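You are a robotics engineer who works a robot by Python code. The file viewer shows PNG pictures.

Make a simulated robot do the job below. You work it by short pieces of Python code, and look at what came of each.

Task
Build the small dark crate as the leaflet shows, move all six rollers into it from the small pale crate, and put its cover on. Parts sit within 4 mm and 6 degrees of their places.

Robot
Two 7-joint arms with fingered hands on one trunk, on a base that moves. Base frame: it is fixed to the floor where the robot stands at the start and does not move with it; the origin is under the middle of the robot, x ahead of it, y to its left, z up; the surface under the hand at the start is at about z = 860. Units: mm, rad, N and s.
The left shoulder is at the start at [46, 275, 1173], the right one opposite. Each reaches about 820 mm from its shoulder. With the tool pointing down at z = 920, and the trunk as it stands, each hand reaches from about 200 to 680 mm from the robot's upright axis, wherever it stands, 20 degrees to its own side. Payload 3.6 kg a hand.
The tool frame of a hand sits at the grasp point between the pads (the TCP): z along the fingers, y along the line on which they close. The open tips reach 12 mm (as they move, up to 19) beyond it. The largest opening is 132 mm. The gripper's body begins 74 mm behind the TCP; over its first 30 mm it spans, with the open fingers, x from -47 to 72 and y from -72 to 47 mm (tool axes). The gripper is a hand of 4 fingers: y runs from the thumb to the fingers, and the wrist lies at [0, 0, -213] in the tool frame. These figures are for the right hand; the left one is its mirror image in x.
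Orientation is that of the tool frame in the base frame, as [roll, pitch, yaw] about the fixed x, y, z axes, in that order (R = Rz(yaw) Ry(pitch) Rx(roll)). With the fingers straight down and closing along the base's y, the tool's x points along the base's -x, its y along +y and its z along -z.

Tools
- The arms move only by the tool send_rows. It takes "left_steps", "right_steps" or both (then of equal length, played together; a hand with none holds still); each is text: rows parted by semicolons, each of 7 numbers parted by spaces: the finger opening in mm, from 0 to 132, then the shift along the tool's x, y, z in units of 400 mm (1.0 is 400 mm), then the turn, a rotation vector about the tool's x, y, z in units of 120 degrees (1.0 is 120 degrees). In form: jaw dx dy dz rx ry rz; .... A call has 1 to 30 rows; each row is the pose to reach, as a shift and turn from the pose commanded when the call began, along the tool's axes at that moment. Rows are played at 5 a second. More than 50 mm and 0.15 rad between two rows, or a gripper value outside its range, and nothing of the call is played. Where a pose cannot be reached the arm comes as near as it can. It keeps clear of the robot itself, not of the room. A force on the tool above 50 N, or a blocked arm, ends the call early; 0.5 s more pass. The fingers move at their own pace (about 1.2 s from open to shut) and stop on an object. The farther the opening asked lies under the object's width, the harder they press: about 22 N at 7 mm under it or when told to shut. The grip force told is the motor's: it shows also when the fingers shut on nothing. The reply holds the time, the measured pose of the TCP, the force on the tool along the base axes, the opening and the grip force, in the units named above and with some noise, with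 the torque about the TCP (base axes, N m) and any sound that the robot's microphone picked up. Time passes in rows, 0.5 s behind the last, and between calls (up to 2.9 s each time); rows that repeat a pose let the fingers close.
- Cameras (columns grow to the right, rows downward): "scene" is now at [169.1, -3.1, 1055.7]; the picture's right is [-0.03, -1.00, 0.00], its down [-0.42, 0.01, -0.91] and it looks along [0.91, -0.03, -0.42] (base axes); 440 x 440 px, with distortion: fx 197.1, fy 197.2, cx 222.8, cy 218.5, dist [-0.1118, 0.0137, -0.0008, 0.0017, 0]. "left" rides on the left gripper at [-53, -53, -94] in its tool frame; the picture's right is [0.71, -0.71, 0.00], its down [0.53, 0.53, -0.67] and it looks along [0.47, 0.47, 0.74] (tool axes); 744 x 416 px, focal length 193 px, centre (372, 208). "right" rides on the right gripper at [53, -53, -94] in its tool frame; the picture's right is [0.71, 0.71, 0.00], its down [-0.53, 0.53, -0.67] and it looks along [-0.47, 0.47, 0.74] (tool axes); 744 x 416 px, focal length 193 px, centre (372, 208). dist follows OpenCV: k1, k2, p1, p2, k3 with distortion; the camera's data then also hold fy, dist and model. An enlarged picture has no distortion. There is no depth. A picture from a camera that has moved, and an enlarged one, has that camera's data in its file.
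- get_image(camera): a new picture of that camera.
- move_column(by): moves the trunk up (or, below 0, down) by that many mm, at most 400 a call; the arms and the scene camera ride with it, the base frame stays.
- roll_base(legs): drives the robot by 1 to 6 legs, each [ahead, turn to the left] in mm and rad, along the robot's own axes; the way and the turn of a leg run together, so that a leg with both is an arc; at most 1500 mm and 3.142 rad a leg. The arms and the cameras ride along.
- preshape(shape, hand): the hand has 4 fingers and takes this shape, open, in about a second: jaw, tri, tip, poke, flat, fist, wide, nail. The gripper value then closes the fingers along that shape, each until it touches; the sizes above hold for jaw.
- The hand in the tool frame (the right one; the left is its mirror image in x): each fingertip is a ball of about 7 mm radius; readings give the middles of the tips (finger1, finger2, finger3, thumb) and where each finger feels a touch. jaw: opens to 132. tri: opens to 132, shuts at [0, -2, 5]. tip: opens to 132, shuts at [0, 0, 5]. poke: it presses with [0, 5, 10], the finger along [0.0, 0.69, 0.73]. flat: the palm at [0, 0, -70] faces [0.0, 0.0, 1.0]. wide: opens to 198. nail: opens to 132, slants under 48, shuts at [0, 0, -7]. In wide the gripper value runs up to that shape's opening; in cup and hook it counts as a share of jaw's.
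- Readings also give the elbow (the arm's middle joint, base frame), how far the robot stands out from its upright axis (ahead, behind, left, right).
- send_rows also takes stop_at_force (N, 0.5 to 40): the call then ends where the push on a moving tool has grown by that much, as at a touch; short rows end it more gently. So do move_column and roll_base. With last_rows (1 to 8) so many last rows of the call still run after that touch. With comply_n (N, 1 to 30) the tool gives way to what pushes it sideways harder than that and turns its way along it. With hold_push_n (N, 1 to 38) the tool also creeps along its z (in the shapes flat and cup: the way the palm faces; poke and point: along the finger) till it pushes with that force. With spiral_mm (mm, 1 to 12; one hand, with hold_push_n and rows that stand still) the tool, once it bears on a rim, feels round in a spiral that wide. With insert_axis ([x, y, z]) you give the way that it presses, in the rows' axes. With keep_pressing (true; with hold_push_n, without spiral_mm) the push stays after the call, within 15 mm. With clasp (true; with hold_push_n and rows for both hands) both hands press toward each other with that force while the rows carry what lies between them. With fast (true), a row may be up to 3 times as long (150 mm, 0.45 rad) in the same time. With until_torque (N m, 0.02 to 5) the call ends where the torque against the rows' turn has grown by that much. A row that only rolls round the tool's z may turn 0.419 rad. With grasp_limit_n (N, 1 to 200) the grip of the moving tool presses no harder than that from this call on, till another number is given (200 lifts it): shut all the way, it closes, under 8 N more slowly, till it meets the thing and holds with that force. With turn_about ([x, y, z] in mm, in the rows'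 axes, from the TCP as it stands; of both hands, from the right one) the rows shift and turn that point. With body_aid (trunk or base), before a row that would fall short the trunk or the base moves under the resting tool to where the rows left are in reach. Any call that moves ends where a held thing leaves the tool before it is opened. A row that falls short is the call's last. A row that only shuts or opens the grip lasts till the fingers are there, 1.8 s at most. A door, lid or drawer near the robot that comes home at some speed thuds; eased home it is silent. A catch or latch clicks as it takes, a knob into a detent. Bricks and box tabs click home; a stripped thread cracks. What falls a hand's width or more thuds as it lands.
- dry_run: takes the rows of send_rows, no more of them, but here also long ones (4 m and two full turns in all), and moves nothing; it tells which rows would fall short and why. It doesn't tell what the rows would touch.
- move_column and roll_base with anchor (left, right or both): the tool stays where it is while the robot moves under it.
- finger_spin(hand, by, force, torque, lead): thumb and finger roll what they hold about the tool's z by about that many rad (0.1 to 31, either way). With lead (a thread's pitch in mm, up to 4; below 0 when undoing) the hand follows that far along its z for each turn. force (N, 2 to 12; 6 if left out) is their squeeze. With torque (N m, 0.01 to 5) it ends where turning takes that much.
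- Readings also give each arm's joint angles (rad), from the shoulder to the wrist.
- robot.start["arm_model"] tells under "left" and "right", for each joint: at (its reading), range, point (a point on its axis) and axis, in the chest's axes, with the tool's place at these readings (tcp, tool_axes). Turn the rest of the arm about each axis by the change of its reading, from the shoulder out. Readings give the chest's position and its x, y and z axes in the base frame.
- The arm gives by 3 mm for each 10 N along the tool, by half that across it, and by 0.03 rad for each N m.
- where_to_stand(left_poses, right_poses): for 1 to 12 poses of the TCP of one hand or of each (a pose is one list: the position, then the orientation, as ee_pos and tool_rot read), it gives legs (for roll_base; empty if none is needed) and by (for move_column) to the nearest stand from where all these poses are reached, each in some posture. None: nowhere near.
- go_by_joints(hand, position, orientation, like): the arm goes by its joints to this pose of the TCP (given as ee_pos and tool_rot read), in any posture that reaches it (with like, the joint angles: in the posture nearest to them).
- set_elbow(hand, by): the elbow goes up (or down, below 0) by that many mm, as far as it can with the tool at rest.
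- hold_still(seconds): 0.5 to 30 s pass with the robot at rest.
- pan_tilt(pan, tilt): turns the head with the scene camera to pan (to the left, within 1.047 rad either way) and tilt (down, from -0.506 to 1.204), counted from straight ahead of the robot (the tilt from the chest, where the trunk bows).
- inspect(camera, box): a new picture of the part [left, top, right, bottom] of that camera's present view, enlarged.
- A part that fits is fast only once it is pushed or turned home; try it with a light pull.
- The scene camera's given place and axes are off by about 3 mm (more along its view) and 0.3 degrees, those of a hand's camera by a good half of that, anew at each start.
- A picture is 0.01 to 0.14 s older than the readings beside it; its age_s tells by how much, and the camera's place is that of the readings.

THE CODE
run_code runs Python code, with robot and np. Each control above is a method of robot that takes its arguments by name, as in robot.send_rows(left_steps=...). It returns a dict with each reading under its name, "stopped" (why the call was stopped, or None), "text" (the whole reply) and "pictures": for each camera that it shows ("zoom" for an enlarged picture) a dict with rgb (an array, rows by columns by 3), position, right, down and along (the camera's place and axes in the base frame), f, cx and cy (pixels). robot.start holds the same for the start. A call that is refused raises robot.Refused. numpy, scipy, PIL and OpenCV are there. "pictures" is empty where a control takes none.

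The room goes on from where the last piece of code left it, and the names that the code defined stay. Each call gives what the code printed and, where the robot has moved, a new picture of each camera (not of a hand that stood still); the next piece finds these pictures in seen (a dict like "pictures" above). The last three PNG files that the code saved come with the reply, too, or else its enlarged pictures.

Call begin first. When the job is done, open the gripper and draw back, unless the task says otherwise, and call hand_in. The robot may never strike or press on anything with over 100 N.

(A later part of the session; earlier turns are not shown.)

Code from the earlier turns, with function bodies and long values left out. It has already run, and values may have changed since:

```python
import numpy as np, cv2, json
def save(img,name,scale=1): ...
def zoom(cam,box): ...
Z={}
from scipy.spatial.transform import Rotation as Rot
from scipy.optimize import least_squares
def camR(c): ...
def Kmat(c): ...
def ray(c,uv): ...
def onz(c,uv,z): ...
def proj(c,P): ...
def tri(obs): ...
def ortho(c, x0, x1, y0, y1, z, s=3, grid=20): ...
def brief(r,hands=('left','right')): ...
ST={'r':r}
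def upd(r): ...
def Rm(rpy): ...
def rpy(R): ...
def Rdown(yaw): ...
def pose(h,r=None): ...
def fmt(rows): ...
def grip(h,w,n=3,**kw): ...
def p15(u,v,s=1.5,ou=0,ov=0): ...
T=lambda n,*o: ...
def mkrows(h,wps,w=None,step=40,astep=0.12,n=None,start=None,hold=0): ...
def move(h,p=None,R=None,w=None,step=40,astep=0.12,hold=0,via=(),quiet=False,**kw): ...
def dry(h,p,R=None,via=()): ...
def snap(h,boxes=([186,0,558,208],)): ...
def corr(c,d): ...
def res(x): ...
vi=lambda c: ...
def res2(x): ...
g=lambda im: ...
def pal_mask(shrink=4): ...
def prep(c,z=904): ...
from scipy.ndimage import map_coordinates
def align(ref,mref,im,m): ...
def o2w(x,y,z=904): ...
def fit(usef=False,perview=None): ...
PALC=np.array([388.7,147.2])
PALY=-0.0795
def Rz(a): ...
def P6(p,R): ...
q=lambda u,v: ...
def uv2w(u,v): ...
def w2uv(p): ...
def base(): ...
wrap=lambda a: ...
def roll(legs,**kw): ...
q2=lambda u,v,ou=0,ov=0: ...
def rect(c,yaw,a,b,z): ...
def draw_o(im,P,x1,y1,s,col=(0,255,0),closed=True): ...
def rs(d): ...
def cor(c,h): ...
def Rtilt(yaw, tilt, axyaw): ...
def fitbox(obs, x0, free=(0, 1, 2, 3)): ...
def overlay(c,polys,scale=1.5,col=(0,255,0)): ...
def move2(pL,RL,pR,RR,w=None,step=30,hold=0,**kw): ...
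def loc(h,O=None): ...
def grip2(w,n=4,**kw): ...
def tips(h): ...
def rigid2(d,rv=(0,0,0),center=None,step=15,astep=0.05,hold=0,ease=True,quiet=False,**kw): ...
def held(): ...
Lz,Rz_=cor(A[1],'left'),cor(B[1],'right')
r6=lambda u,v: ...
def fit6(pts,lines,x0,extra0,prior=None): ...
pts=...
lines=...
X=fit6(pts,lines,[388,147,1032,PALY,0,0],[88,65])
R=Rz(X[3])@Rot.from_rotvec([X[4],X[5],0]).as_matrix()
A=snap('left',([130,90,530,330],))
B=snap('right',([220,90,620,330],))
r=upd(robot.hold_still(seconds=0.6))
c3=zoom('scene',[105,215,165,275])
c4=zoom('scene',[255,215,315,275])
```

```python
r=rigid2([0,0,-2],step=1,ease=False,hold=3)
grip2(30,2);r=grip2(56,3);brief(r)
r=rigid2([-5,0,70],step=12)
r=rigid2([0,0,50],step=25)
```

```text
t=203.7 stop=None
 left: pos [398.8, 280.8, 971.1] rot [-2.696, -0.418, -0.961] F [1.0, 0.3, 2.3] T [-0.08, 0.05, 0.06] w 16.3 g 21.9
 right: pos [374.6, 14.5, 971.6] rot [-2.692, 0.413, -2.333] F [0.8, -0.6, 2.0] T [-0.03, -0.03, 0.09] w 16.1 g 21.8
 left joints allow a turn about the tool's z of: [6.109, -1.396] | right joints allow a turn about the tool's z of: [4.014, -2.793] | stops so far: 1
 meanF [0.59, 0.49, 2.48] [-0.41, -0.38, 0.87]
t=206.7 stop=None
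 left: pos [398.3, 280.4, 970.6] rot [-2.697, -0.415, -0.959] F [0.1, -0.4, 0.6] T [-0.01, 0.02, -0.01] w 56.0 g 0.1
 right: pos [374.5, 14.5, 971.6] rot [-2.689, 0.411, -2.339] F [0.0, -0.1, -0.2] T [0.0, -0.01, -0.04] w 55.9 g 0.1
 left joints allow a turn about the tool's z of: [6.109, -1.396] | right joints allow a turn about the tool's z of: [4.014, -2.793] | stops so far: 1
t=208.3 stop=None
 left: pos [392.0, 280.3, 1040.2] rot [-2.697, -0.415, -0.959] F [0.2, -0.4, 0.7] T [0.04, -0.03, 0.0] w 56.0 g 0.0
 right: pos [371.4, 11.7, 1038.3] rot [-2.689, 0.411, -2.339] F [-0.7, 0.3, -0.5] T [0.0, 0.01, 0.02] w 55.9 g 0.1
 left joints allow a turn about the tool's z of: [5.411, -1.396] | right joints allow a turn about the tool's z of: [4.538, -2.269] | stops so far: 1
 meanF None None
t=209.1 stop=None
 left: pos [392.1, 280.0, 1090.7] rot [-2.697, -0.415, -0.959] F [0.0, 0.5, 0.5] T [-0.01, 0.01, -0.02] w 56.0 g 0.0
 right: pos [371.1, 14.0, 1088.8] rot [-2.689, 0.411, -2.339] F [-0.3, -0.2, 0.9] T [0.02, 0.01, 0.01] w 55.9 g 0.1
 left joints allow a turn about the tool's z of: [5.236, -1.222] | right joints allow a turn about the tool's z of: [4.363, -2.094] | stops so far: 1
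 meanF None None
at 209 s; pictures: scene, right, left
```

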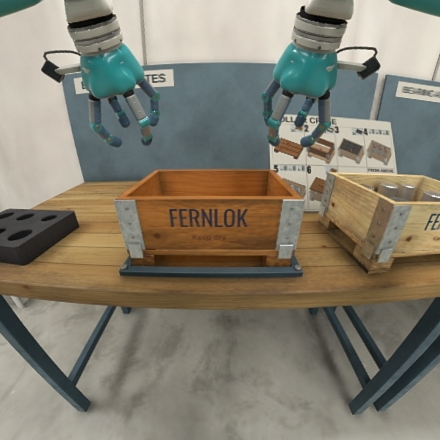

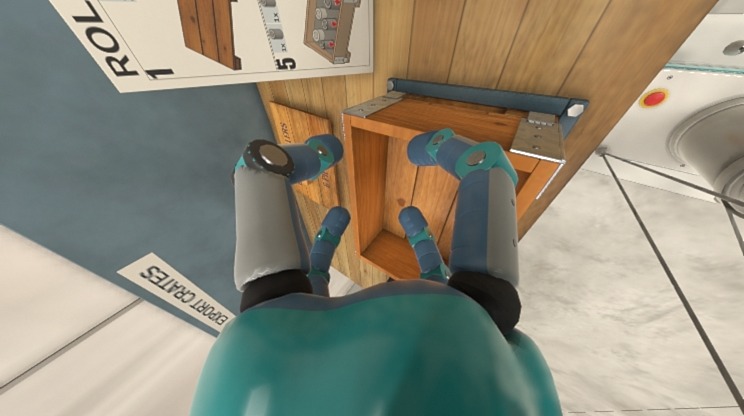

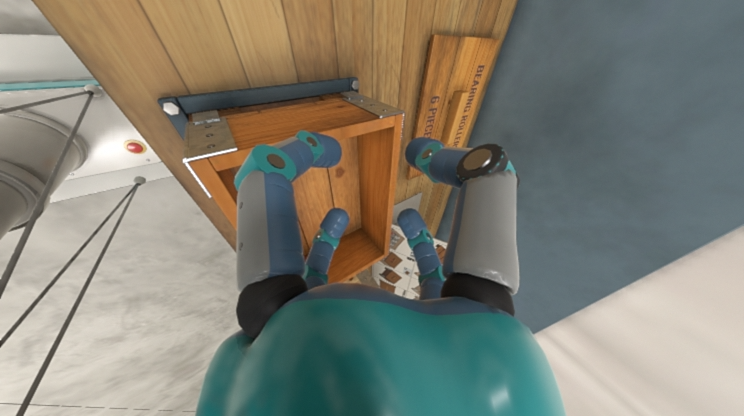

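```python
r=upd(robot.move_column(by=110));print(r['chest position'])
move('right',[300,-200,1220],Rdown(0.5),w=132);move('left',[330,420,1180],Rdown(1.5),w=132)
roll([[130,0]])
upd(robot.pan_tilt(pan=0.5,tilt=0.7))
Z['ins3']=zoom('scene',[60,170,200,310]);save(Z['ins3']['rgb'],'a.png',2)
```

```text
[-143.2, 172.9, 1300.0]
t=212.9 stop=None
 right: pos [299.2, -200.6, 1223.2] rot [-3.133, 0.006, -2.637] F [-0.3, 0.5, -0.5] T [0.0, 0.01, -0.01] w 131.8 g 0.2
 right joints allow a turn about the tool's z of: [4.363, -1.571] | stops so far: 1
t=215.8 stop=None
 left: pos [328.1, 420.3, 1181.3] rot [-3.136, 0.003, -1.64] F [-0.8, 0.5, 1.3] T [0.01, 0.0, 0.02] w 129.7 g 0.1
 left joints allow a turn about the tool's z of: [3.84, -1.92] | stops so far: 1
base [-13.7  161.    -0.12] uv [-26.44 159.4 ] None ['stops so far: 1']
at 219 s; pictures: scene, right, left, a.png
```

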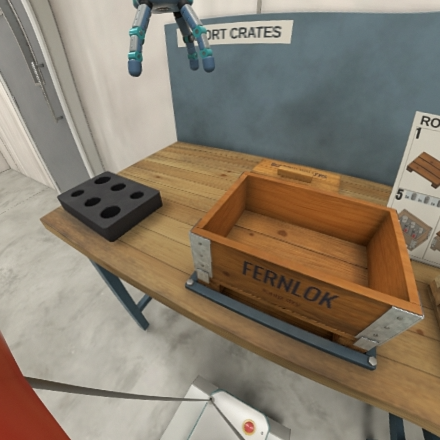

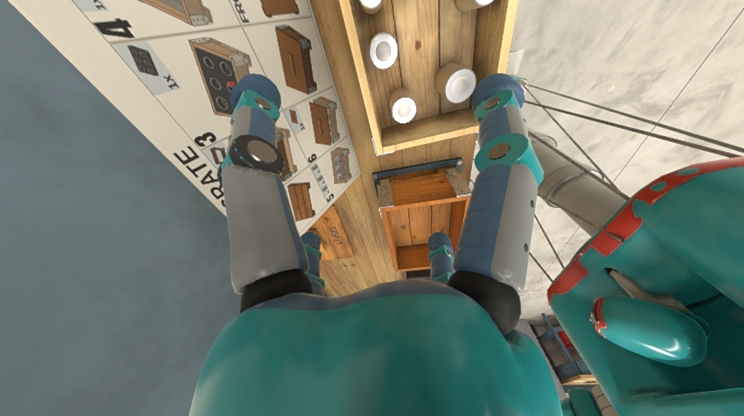

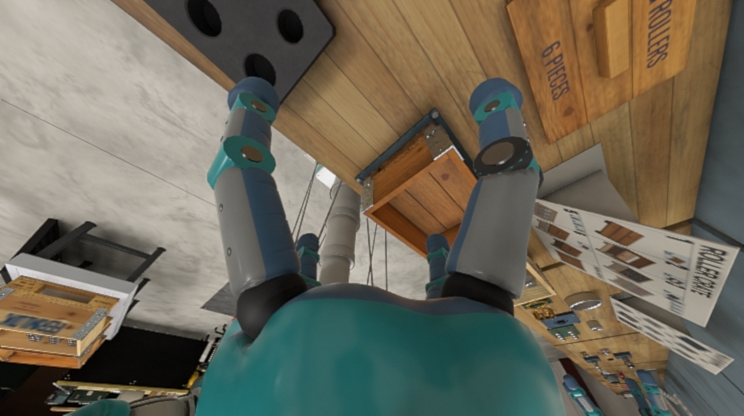

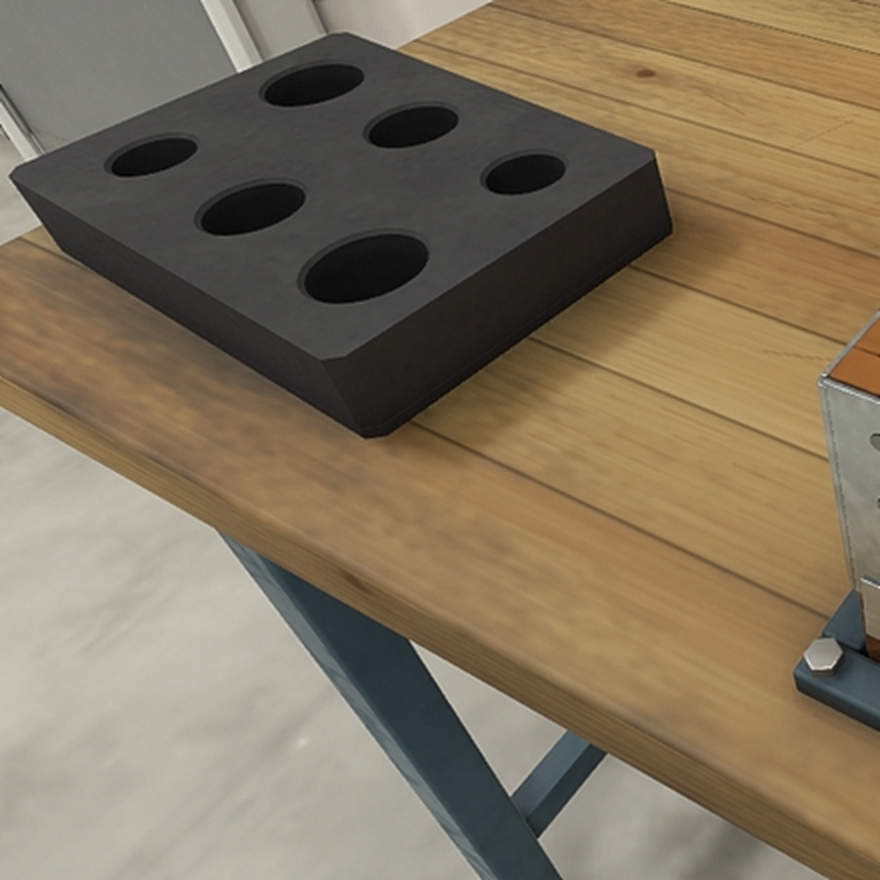

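```python
CAMP={'left':np.array([-53,-53,-94.]),'right':np.array([53,-53,-94.])}
def viewpose(h,tgt,yaw,hgt,k=0.3):
    R=Rdown(yaw);off=R@CAMP[h];dirn=-off*[1,1,0];dirn/=np.linalg.norm(dirn)
    cam=np.array(tgt,float)+[0,0,hgt]-dirn*k*hgt
    return cam-off,R
IV=[]
for yaw in (2.2,0.63,-0.94):
    p,R=viewpose('left',[412,632,900],yaw,330,0.2)
    r=move('left',p,R)
    if r['stopped'] is None: IV.append(snap('left',([200,0,544,192],)))
save(np.vstack([ortho(cor(v[1],'left'),300,530,480,790,900,s=2) for v in IV]),'a.png')
save(np.vstack([v[1]['rgb'] for v in IV]),'b.png')
```

```text
t=221.0 stop=None
 left: pos [410.2, 620.5, 1136.1] rot [3.14, 0.0, -0.944] F [0.5, -0.2, 0.6] T [-0.01, -0.05, 0.02] w 129.7 g 0.0
 left joints allow a turn about the tool's z of: [4.014, -1.92] | stops so far: 1
t=224.8 stop=None
 left: pos [403.8, 635.7, 1134.3] rot [-3.138, 0.001, -2.514] F [-0.3, -0.3, 1.4] T [-0.04, 0.03, 0.02] w 129.7 g 0.1
 left joints allow a turn about the tool's z of: [2.443, -3.491] | stops so far: 1
t=228.4 stop=None
 left: pos [412.4, 640.1, 1138.4] rot [3.141, 0.0, 2.199] F [-0.5, 0.7, 0.5] T [-0.01, 0.0, -0.02] w 129.7 g 0.1
 left joints allow a turn about the tool's z of: [0.873, -5.061] | stops so far: 1
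at 229 s; pictures: scene, left, a.png, b.png
```

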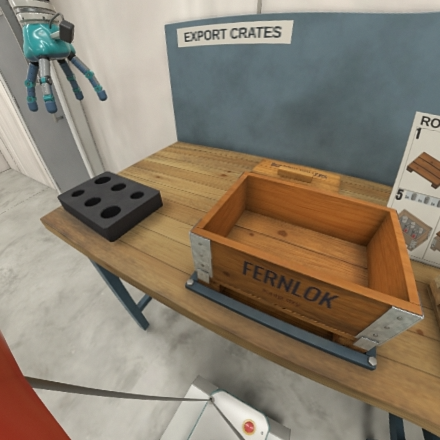

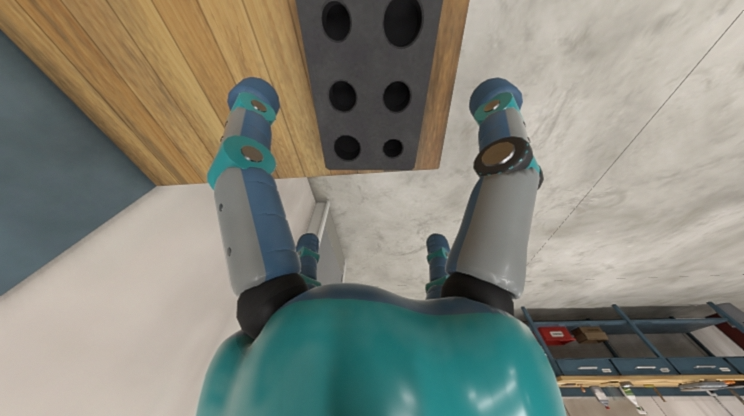

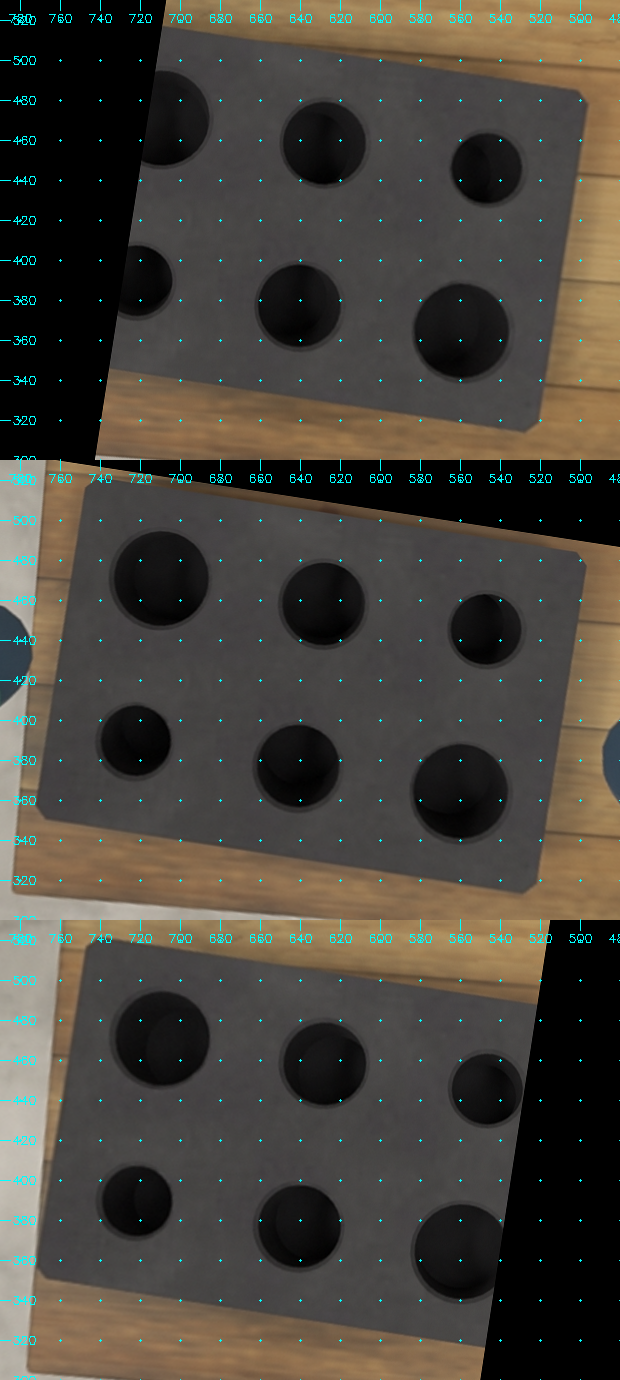

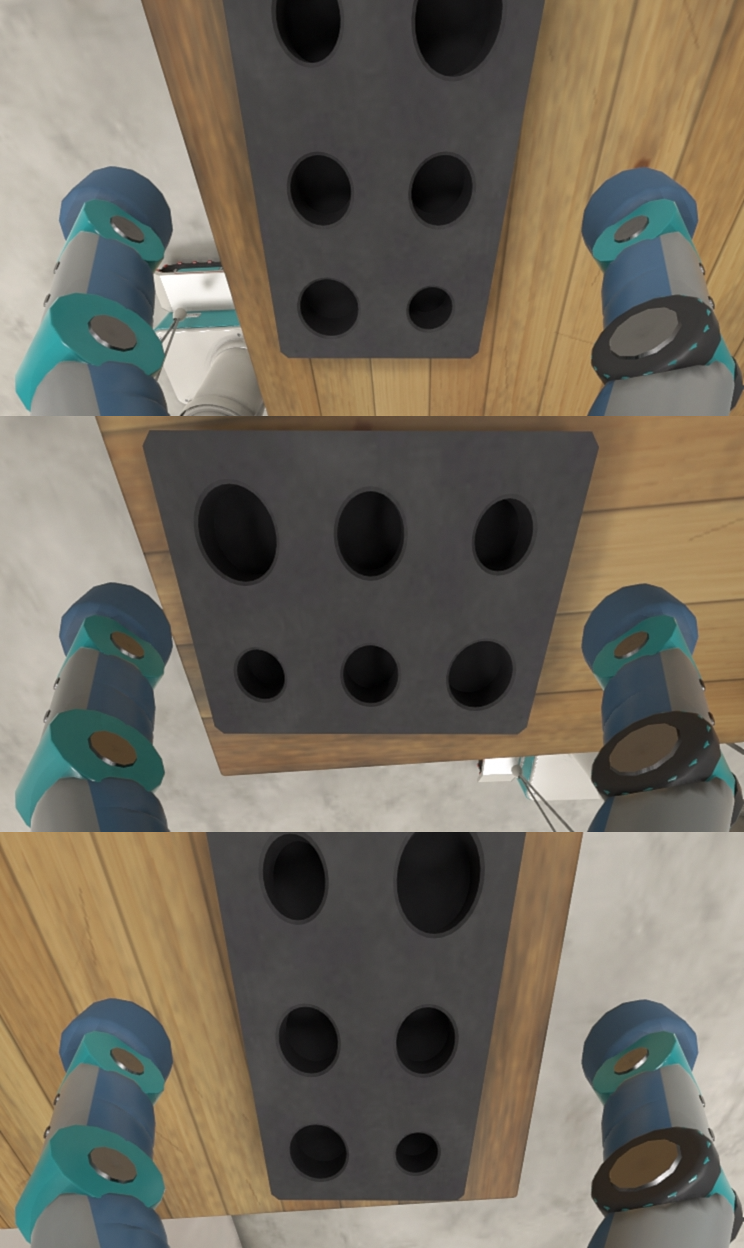

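```python
from scipy import ndimage as ndi
def circ_fit(P):
    A=np.c_[2*P,np.ones(len(P))];s=np.linalg.lstsq(A,(P**2).sum(1),rcond=None)[0];c=s[:2];r=np.sqrt(s[2]+c@c)
    s=least_squares(lambda x:np.linalg.norm(P-x[:2],axis=1)-x[2],np.r_[c,r],loss='cauchy',f_scale=0.3);return s.x,np.std(s.fun)
def sample(c,P):
    uv=proj(c,P.reshape(-1,3));im=c['rgb'].astype(float)
    return np.stack([map_coordinates(im[...,k],[uv[:,1],uv[:,0]],order=1,cval=np.nan) for k in range(3)],-1).reshape(*P.shape[:-1],3)
def edge_circle(c,cen,r,z,sign=1,dr=4,angs=None):
    an=np.linspace(0,2*np.pi,72,endpoint=False) if angs is None else angs;rr=np.arange(r-dr,r+dr,0.1)
    D=np.c_[np.cos(an),np.sin(an)];P=np.concatenate([cen[:2]+D[:,None]*rr[None,:,None],np.full((len(an),len(rr),1),z)],2)
    v=sample(c,P).mean(-1);ok=~np.isnan(v).any(1)
    if ok.sum()<len(an)*.8: return None
    gr=ndi.gaussian_filter1d(v[ok],4,axis=1,order=1)*sign;k=gr.argmax(1)
    return circ_fit(cen[:2]+D[ok]*rr[k][:,None])
INS=np.array([417.5,634.3,-0.153,900.])
HOLES={'BL':(41,82,47.5),'BM':(41,0,41.5),'BR':(41,-82,35.5),'FL':(-41,82,35.5),'FM':(-41,0,41.5),'FR':(-41,-82,47.5)}
def L2W(O,l): l=list(l)+[0]*(3-len(l));return np.r_[O[:2],O[3]]+Rz(O[2])@np.array(l,float)
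def W2L(O,p): return Rz(-O[2])@(np.array(p,float)-np.r_[O[:2],O[3]])
for v in IV:
    c=cor(v[1],'left')
    for n,(a,b_,d) in HOLES.items():
        o=edge_circle(c,L2W(INS,(a,b_)),d/2,898)
        if o: print(n,W2L(INS,[*o[0][:2],900])[:2],round(2*o[0][2],1),round(o[1],2),end=' | ')
    print()
def edge_line(c,O,l0,l1,nrm,sign,dr=5,n=20,f=lambda v:v.mean(-1)):
    t=np.linspace(0,1,n);rr=np.arange(-dr,dr,0.1);Lp=np.array(l0,float)+(np.array(l1,float)-l0)*t[:,None]
    Lq=Lp[:,None]+np.array(nrm,float)*rr[None,:,None];P=np.r_[O[:2],O[3]]+Lq@Rz(O[2]).T
    v=f(sample(c,P));ok=~np.isnan(v).any(1)
    if ok.sum()<5: return None
    k=(ndi.gaussian_filter1d(v[ok],4,axis=1,order=1)*sign).argmax(1)
    s=least_squares(lambda x:x[0]+x[1]*(t[ok]-.5)-rr[k],[np.median(rr[k]),0],loss='cauchy',f_scale=.3);return s.x.round(2).tolist()
red=lambda v:v[...,0]
for v in IV:
    c=cor(v[1],'left')
    print('back',edge_line(c,INS,(86,110,0),(86,-110,0),(1,0,0),1,f=red),'front',edge_line(c,INS,(-86,110,0),(-86,-110,0),(-1,0,0),1,f=red),'left',edge_line(c,INS,(75,126,0),(-75,126,0),(0,1,0),1,f=red),'right',edge_line(c,INS,(75,-126,0),(-75,-126,0),(0,-1,0),1,f=red))
CV=[]
for yaw in (0.705,2.27):
    p,R=viewpose('left',[*PALC,990],yaw,330,0.3)
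    r=move('left',p,R,via=[((p+pose('left')[0])/2+[30,0,40],None)] if yaw<1 else ())
    if r['stopped'] is None: CV.append(snap('left',([180,0,564,214],)))
CR=np.array([*PALC,PALY,990.])
polys=[rect(CR,CR[2],200,280,990),rect(CR,CR[2],176,256,990),rect(CR,CR[2],176,256,902)]
save(np.vstack([overlay(cor(v[1],'left'),polys) for v in CV]),'a.png')
```

```text
BM [41.68 -0.59] 41.5 0.21 | BR [ 41.62 -83.2 ] 35.4 0.12 | FM [-41.06  -0.61] 41.4 0.07 | FR [-41.08 -83.16] 47.5 0.3 | 
BL [41.07 82.73] 47.5 0.06 | BM [40.87  0.11] 41.4 0.27 | BR [ 40.72 -82.58] 35.4 0.06 | FL [-41.5   82.98] 35.2 0.06 | FM [-41.67   0.34] 41.3 0.08 | FR [-41.81 -82.3 ] 47.4 0.09 | 
BL [41.5  82.53] 47.3 0.09 | BM [41.39 -0.05] 41.4 0.07 | BR [ 41.28 -82.69] 35.5 0.05 | FL [-41.2   82.73] 35.3 0.08 | FM [-41.36   0.08] 41.4 0.06 | 
back [1.08, -0.2] front [0.39, -0.05] left None right [1.35, -0.11]
back [0.44, -0.4] front [0.89, 0.15] left [1.07, 0.36] right [0.71, -0.48]
back [0.75, -0.22] front [0.75, 0.59] left [0.83, 0.87] right None
t=233.6 stop=None
 left: pos [416.2, 144.7, 1222.8] rot [3.133, -0.004, -2.436] F [0.1, 0.1, 0.5] T [-0.02, -0.02, -0.03] w 129.7 g 0.0
 left joints allow a turn about the tool's z of: [3.491, -2.443] | stops so far: 1
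t=237.2 stop=None
 left: pos [389.4, 172.1, 1225.7] rot [-3.139, -0.008, -0.87] F [0.1, 0.6, 0.6] T [-0.03, 0.0, 0.02] w 129.7 g 0.1
 left joints allow a turn about the tool's z of: [5.236, -1.571] | stops so far: 1
at 238 s; pictures: scene, left, a.png
```

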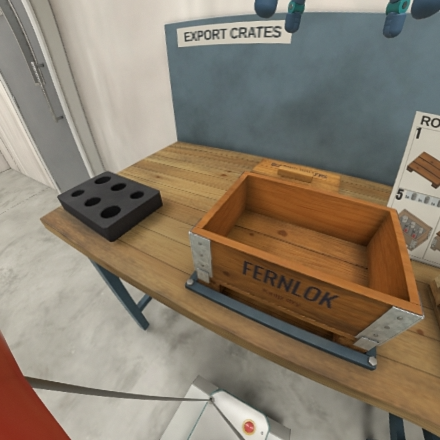

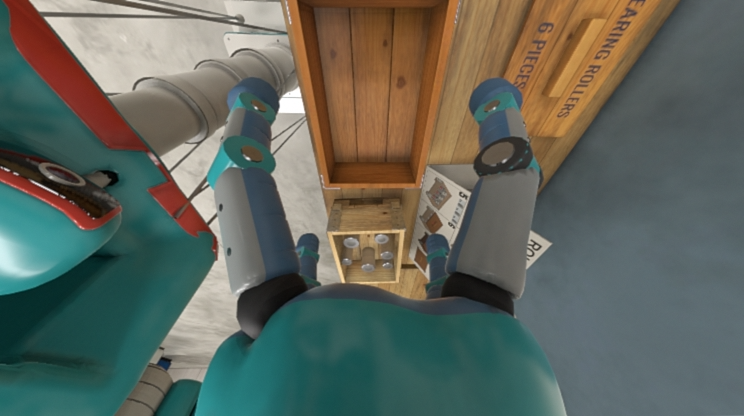

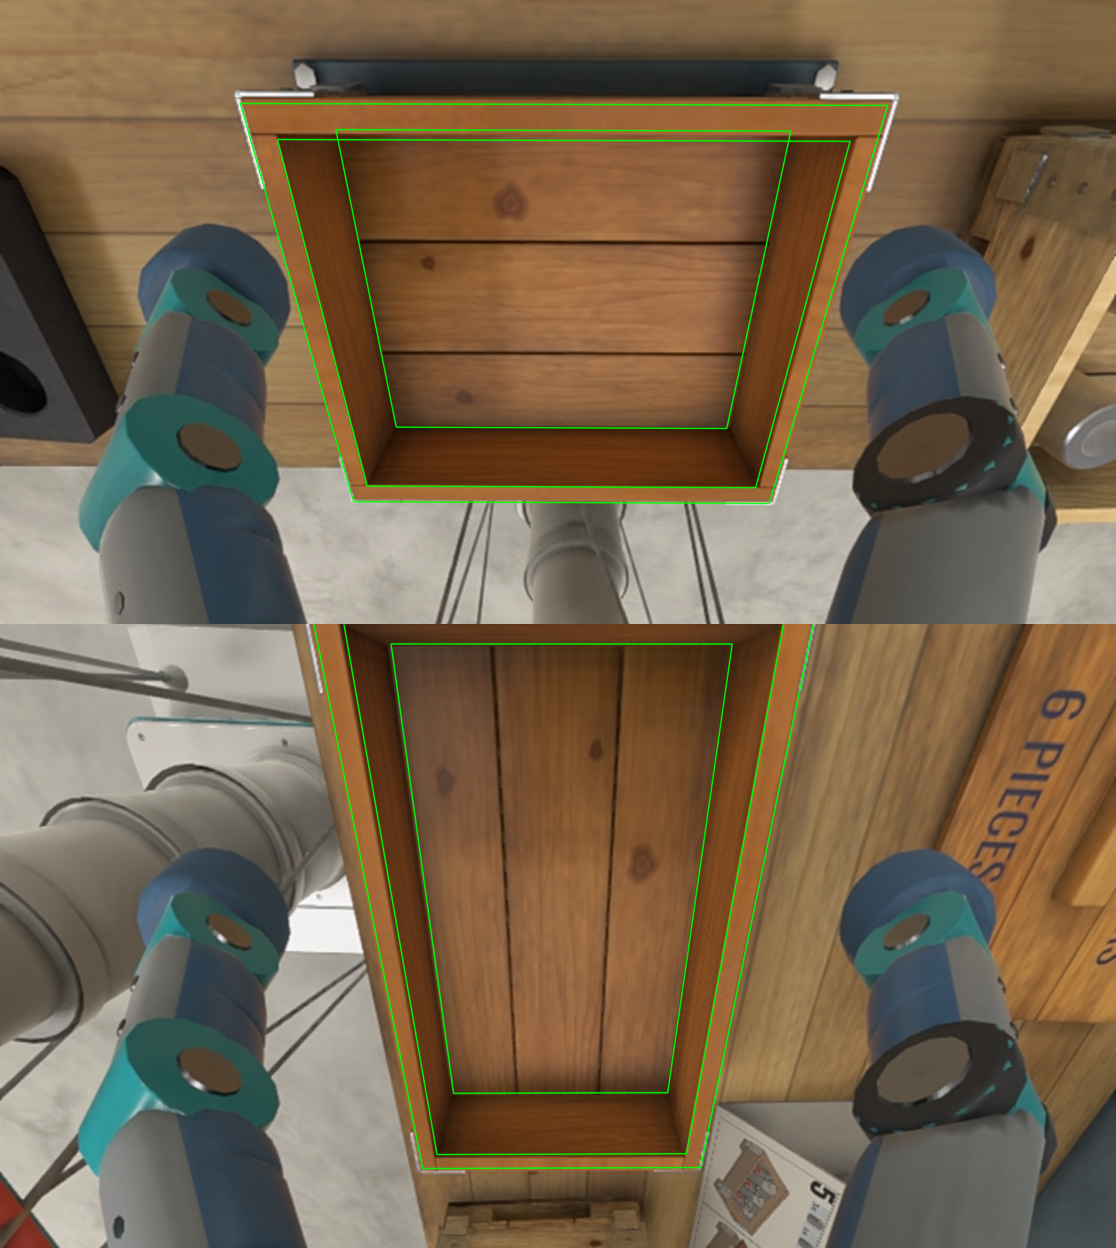

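```python
INS=np.array([417.5,634.2,-0.153,902.]);CR=np.array([*PALC,PALY,992.])
GY=3*np.pi/4
dry('left',L2W(CR,(-2,41,-62)),Rdown(PALY+GY),via=[(L2W(CR,(-2,41,60)),Rdown(PALY+GY))])
def fine(h,p,R=None,tol=0.8,tries=3,**kw):
    for i in range(tries):
        e=np.array(p)-pose(h)[0];ea=0 if R is None else np.linalg.norm(Rot.from_matrix(R@pose(h)[1].T).as_rotvec())
        if np.linalg.norm(e)<tol and ea<0.006: break
        move(h,p,R,hold=2,quiet=True,**kw)
    print('fine err',np.array(p)-pose(h)[0],None if R is None else Rot.from_matrix(R@pose(h)[1].T).as_rotvec().round(3).tolist(),ST['r']['stopped'])
Rg=Rdown(INS[2]+GY)
move('left',L2W(INS,(-2.1,41,120)),Rg,w=103,via=[([430,450,1180],None)])
dry('left',L2W(INS,(-2.1,41,-12)),Rg)
move('left',L2W(INS,(-2.1,41,30)),Rg,w=103,step=25,hold=2)
A=snap('left',([200,30,544,222],))
def circ(O,l,d,z=0): return [L2W(O,(l[0]+d/2*np.cos(a),l[1]+d/2*np.sin(a),z)) for a in np.linspace(0,2*np.pi,24,endpoint=False)]
def inspolys(O): return [rect(O,O[2],172,252,O[3])]+[circ(O,h[:2],h[2]+3.5) for h in HOLES.values()]
save(overlay(cor(A[0],'left'),inspolys(INS),2),'a.png')
print([W2L(INS,t) for t in tips('left')])
```

```text
every row is in reach
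left fingertips at the last pose, as now bent (base frame): [[344.0, 244.0, 925.0], [335.0, 142.0, 925.0], [437.0, 134.0, 925.0], [447.0, 236.0, 926.0]]
t=241.3 stop=None
 left: pos [424.5, 673.4, 1023.6] rot [3.141, 0.0, -0.934] F [1.0, 0.6, -0.5] T [-0.02, -0.02, 0.01] w 100.7 g 0.1
 left joints allow a turn about the tool's z of: [3.84, -2.094] | stops so far: 1
every row is in reach
left fingertips at the last pose, as now bent (base frame): [[387.0, 725.0, 884.0], [374.0, 644.0, 884.0], [455.0, 631.0, 883.0], [468.0, 712.0, 884.0]]
t=243.0 stop=None
 left: pos [422.2, 677.8, 931.7] rot [3.139, 0.0, -0.944] F [0.3, 1.1, 0.6] T [0.0, 0.0, -0.02] w 100.7 g 0.0
 left joints allow a turn about the tool's z of: [3.84, -2.094] | stops so far: 1
[array([-43.16,  84.79,  24.3 ]), array([-42.28,   2.82,  23.75]), array([38.19,  2.8 , 23.9 ]), array([39.  , 84.18, 24.85])]
at 244 s; pictures: scene, left, a.png
```

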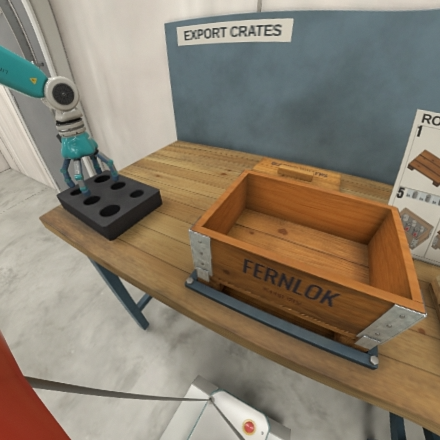

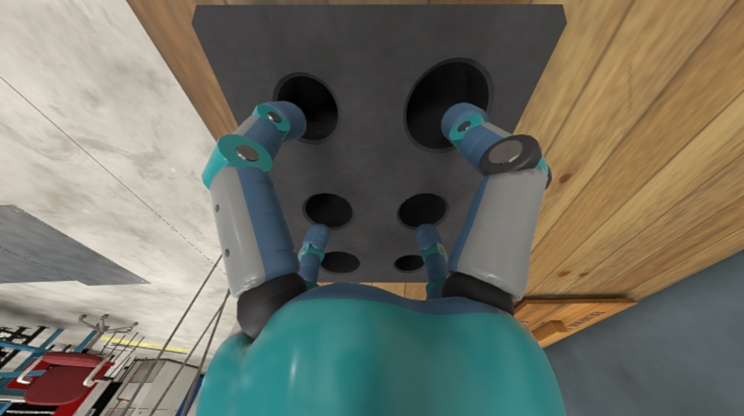

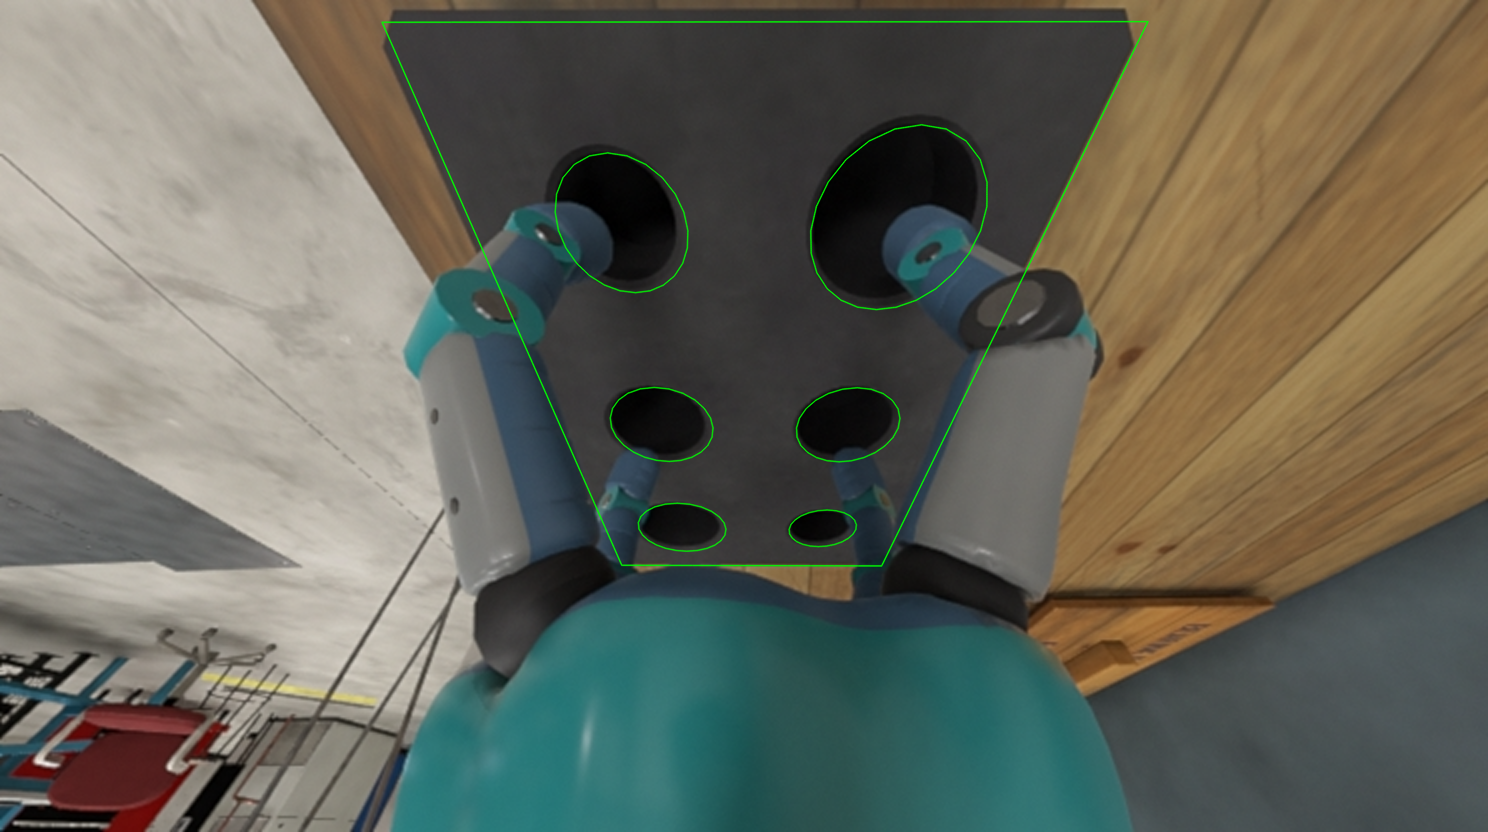

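```python
def rel(h,d,rv=(0,0,0),about=None,w=None,step=10,astep=0.08,hold=0,quiet=False,**kw):
    p0,R0=pose(h);Q=Rot.from_rotvec(np.array(rv,float)).as_matrix();c=p0 if about is None else np.array(about,float)
    return move(h,c+Q@(p0-c)+np.array(d,float),Q@R0,w=w,step=step,astep=astep,hold=hold,quiet=quiet,**kw)
r=rel('left',Rz(INS[2])@[-1,-0.7,-42],step=8,stop_at_force=4)
if r['stopped'] is None:
    grip('left',84,2);r=grip('left',55,4);print(r['text'][:700])
    print([W2L(INS,t) for t in tips('left')])
```

```text
t=245.6 stop=None
 left: pos [419.9, 675.7, 889.4] rot [3.139, 0.0, -0.944] F [0.6, -1.3, -0.2] T [0.01, -0.01, -0.01] w 100.7 g 0.1
 left joints allow a turn about the tool's z of: [3.84, -2.094] | stops so far: 1
time: 248.9
left_ee_pos: [419.9, 675.9, 889.4]
left_tool_rot: [3.139, 0.0, -0.944]
left_force: [-0.4, 0.0, -0.2]
left_mean force: [-0.04, -0.19, -0.03]
left_wrist_torque: [0.02, 0.02, -0.02]
left_width: 68.4
left_grasp_force: 22.4
left_shape: jaw
left_fingertips: [[-42.5, 0.3, 5.0], [-0.6, 38.5, 5.1], [42.8, -0.3, 5.6], [0.2, -40.0, 5.0]]
left_touch: [[-38.6, 0.5, 5.5], [0.0, 34.6, 5.1], [39.5, 0.0, 4.9], [0.4, -35.9, 5.1]]
left_joint angles: [0.913, 1.461, -1.6, 1.478, -1.435, 0.836, 0.899]
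left_elbow: [203.6, 707.4, 1293.2]
right_ee_pos: [431.2, -214.5, 1222.5]
right_tool_rot: [-3.135, 0.003, -2.637]
right_force: [-0.2, -0.9, -0.1]
right_mean force: [-0.04, 0.02, 0.04]
right_wrist_torque: 
[array([-34.09,  71.58, -17.6 ]), array([-31.79,  14.93, -17.6 ]), array([ 26.31,  11.35, -18.2 ]), array([ 24.59,  69.55, -17.7 ])]
at 249 s; pictures: scene, left
```

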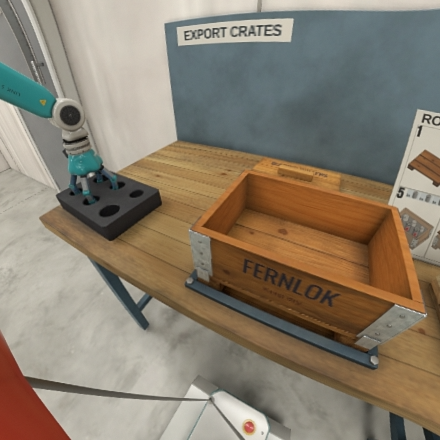

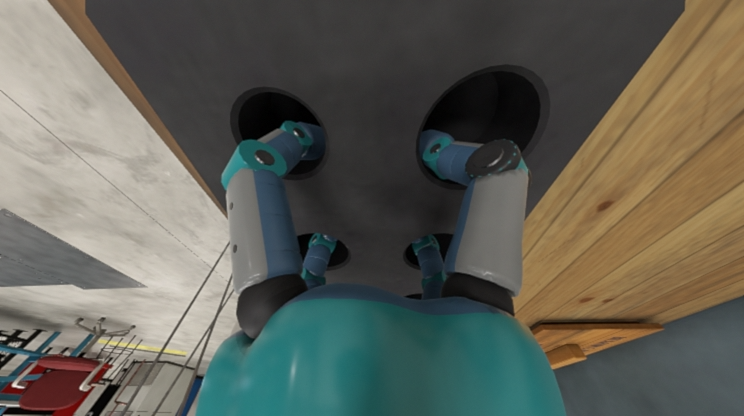

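```python
G0img=robot.get_image(camera='left')['pictures']['left'];G0pose=pose('left')
r=rel('left',[0,0,25],step=5,hold=3);print(r['left_mean force'],r['left_fingertips'])
G1=robot.get_image(camera='left')['pictures']['left']
z=zoom('scene',[50,150,170,270]);save(z['rgb'],'a.png',2)
save((G0img['rgb']//2+G1['rgb']//2),'b.png',2)
```

```text
t=250.6 stop=None
 left: pos [417.9, 677.9, 913.1] rot [3.139, 0.0, -0.944] F [0.2, 0.9, -0.6] T [0.05, 0.04, -0.01] w 68.4 g 21.8
 left joints allow a turn about the tool's z of: [3.84, -2.094] | stops so far: 1
[0.23, -0.01, -0.59] [[-42.5, 0.3, 5.0], [-0.6, 38.5, 5.1], [42.8, -0.3, 5.6], [0.2, -40.0, 5.0]]
at 251 s; pictures: scene, left, a.png, b.png
```

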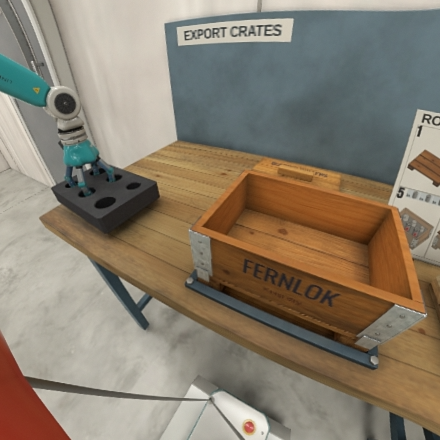

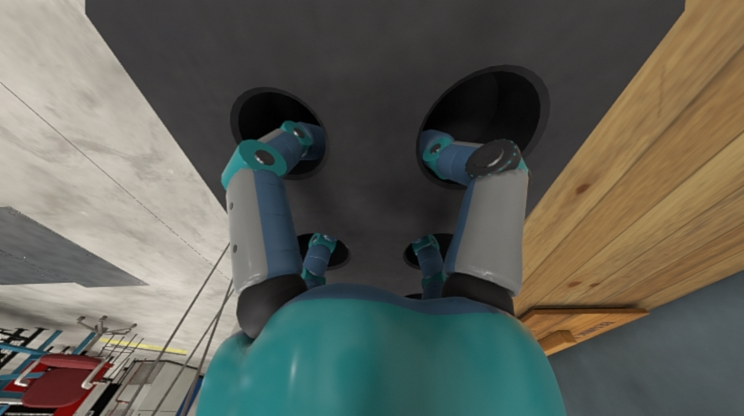

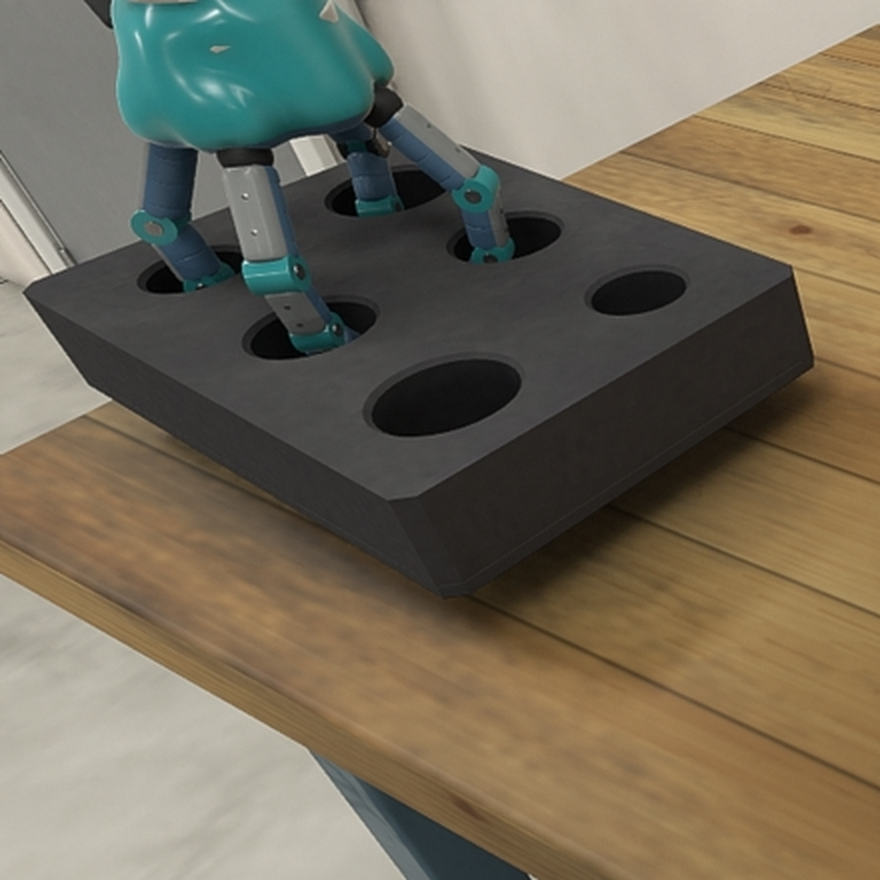

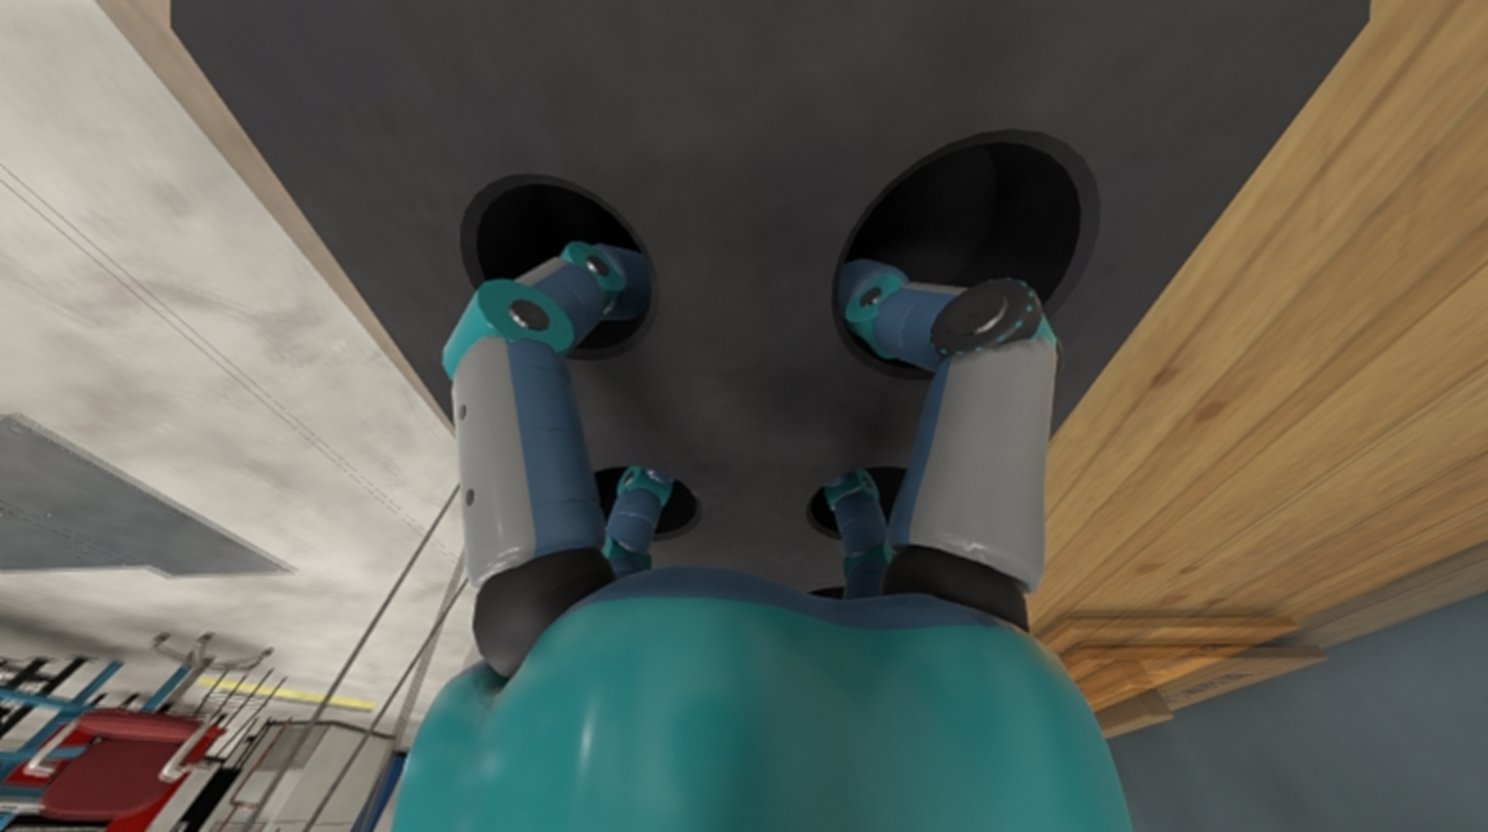

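```python
c=cor(G0img,'left')
# insert pose from the grasp picture
def ins_res(c,O):
    out=[]
    for n,angs in (('BL',np.linspace(-0.3,3.6,30)),('FL',np.linspace(-0.6,2.6,30))):
        a,b_,d=HOLES[n];o=edge_circle(c,L2W(O,(a,b_)),d/2+1.8,O[3],dr=1.7,angs=angs);out.append((n,W2L(O,[*o[0][:2],O[3]])[:2],2*o[0][2],o[1]))
    return out
print(ins_res(c,INS))
print(edge_line(c,INS,(86,118,0),(86,30,0),(1,0,0),1,f=red),edge_line(c,INS,(-86,118,0),(-86,30,0),(-1,0,0),1,f=red))
save(overlay(c,inspolys(INS),2),'c.png')
tg=L2W(CR,(-3,42,43))
r=move('left',tg,Rdown(PALY+GY),via=[(pose('left')[0]+[0,0,160],None),(tg+[0,0,35],Rdown(PALY+GY))],step=30,hold=2)
p,R=viewpose('right',L2W(CR,(0,-128,0)),PALY+np.pi/4,260,0.25);print(p)
dry('right',p,R)
```

```text
[('BL', array([40.58, 82.31]), np.float64(52.54050805463766), np.float64(0.5515641866150985)), ('FL', array([-41.95,  81.64]), np.float64(38.66750412480563), np.float64(0.3814035872338383))]
[0.34, -0.65] [3.92, -0.49]
t=256.5 stop=None
 left: pos [389.7, 187.0, 1035.0] rot [3.141, 0.0, -0.87] F [0.3, -0.6, -0.7] T [0.03, 0.01, -0.02] w 67.9 g 22.0
 left joints allow a turn about the tool's z of: [5.236, -0.698] | stops so far: 1
[ 379.33   29.53 1158.  ]
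every row is in reach
right fingertips at the last pose, as now bent (base frame): [[323.0, -18.0, 1154.0], [332.0, 85.0, 1154.0], [434.0, 77.0, 1154.0], [426.0, -26.0, 1153.0]]
at 256 s; pictures: scene, left, c.png
```

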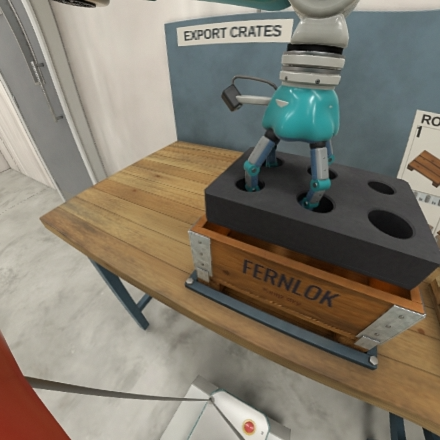

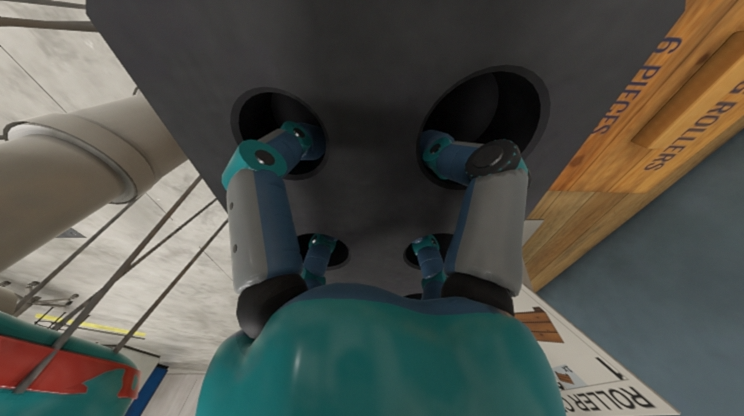

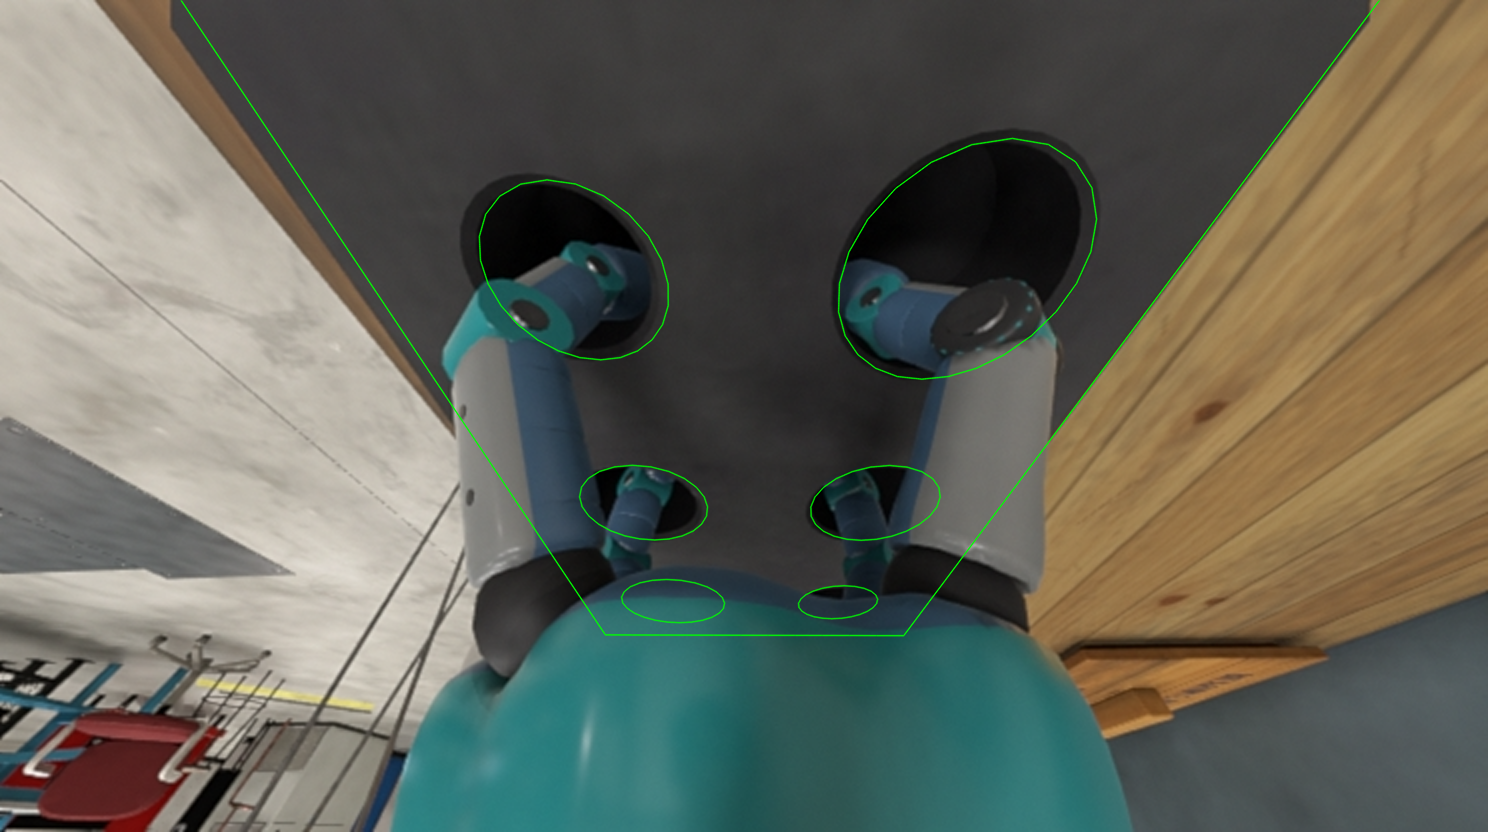

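```python
move('right',L2W(CR,(0,-205,170)),Rdown(PALY+np.pi/4))
upd(robot.pan_tilt(pan=0.03,tilt=0.5))
B=snap('right',([240,40,504,188],))
Rz_=cor(B[1],'right')
c3=cor(zoom('scene',[90,150,230,290]),'scene');c4=cor(zoom('scene',[210,150,350,290]),'scene')
I2=np.r_[L2W(CR,(0,0))[:2],PALY,1047.6]
polys=[rect(CR,CR[2],200,280,992),rect(CR,CR[2],176,256,992),rect(I2,I2[2],172,252,I2[3]),rect(I2,I2[2],172,252,I2[3]-40)]
cols=[(0,255,0)]*2+[(255,255,0)]*2
save(overlay(Rz_,polys,2,cols),'a.png');save(np.hstack([overlay(c3,polys,2,cols),overlay(c4,polys,2,cols)]),'b.png')
```

```text
t=258.0 stop=None
 right: pos [370.3, -56.6, 1164.0] rot [-3.137, 0.0, -2.436] F [0.6, -1.2, -0.9] T [0.02, -0.03, 0.02] w 131.8 g 0.0
 right joints allow a turn about the tool's z of: [4.014, -1.92] | stops so far: 1
at 260 s; pictures: scene, right, a.png, b.png
```

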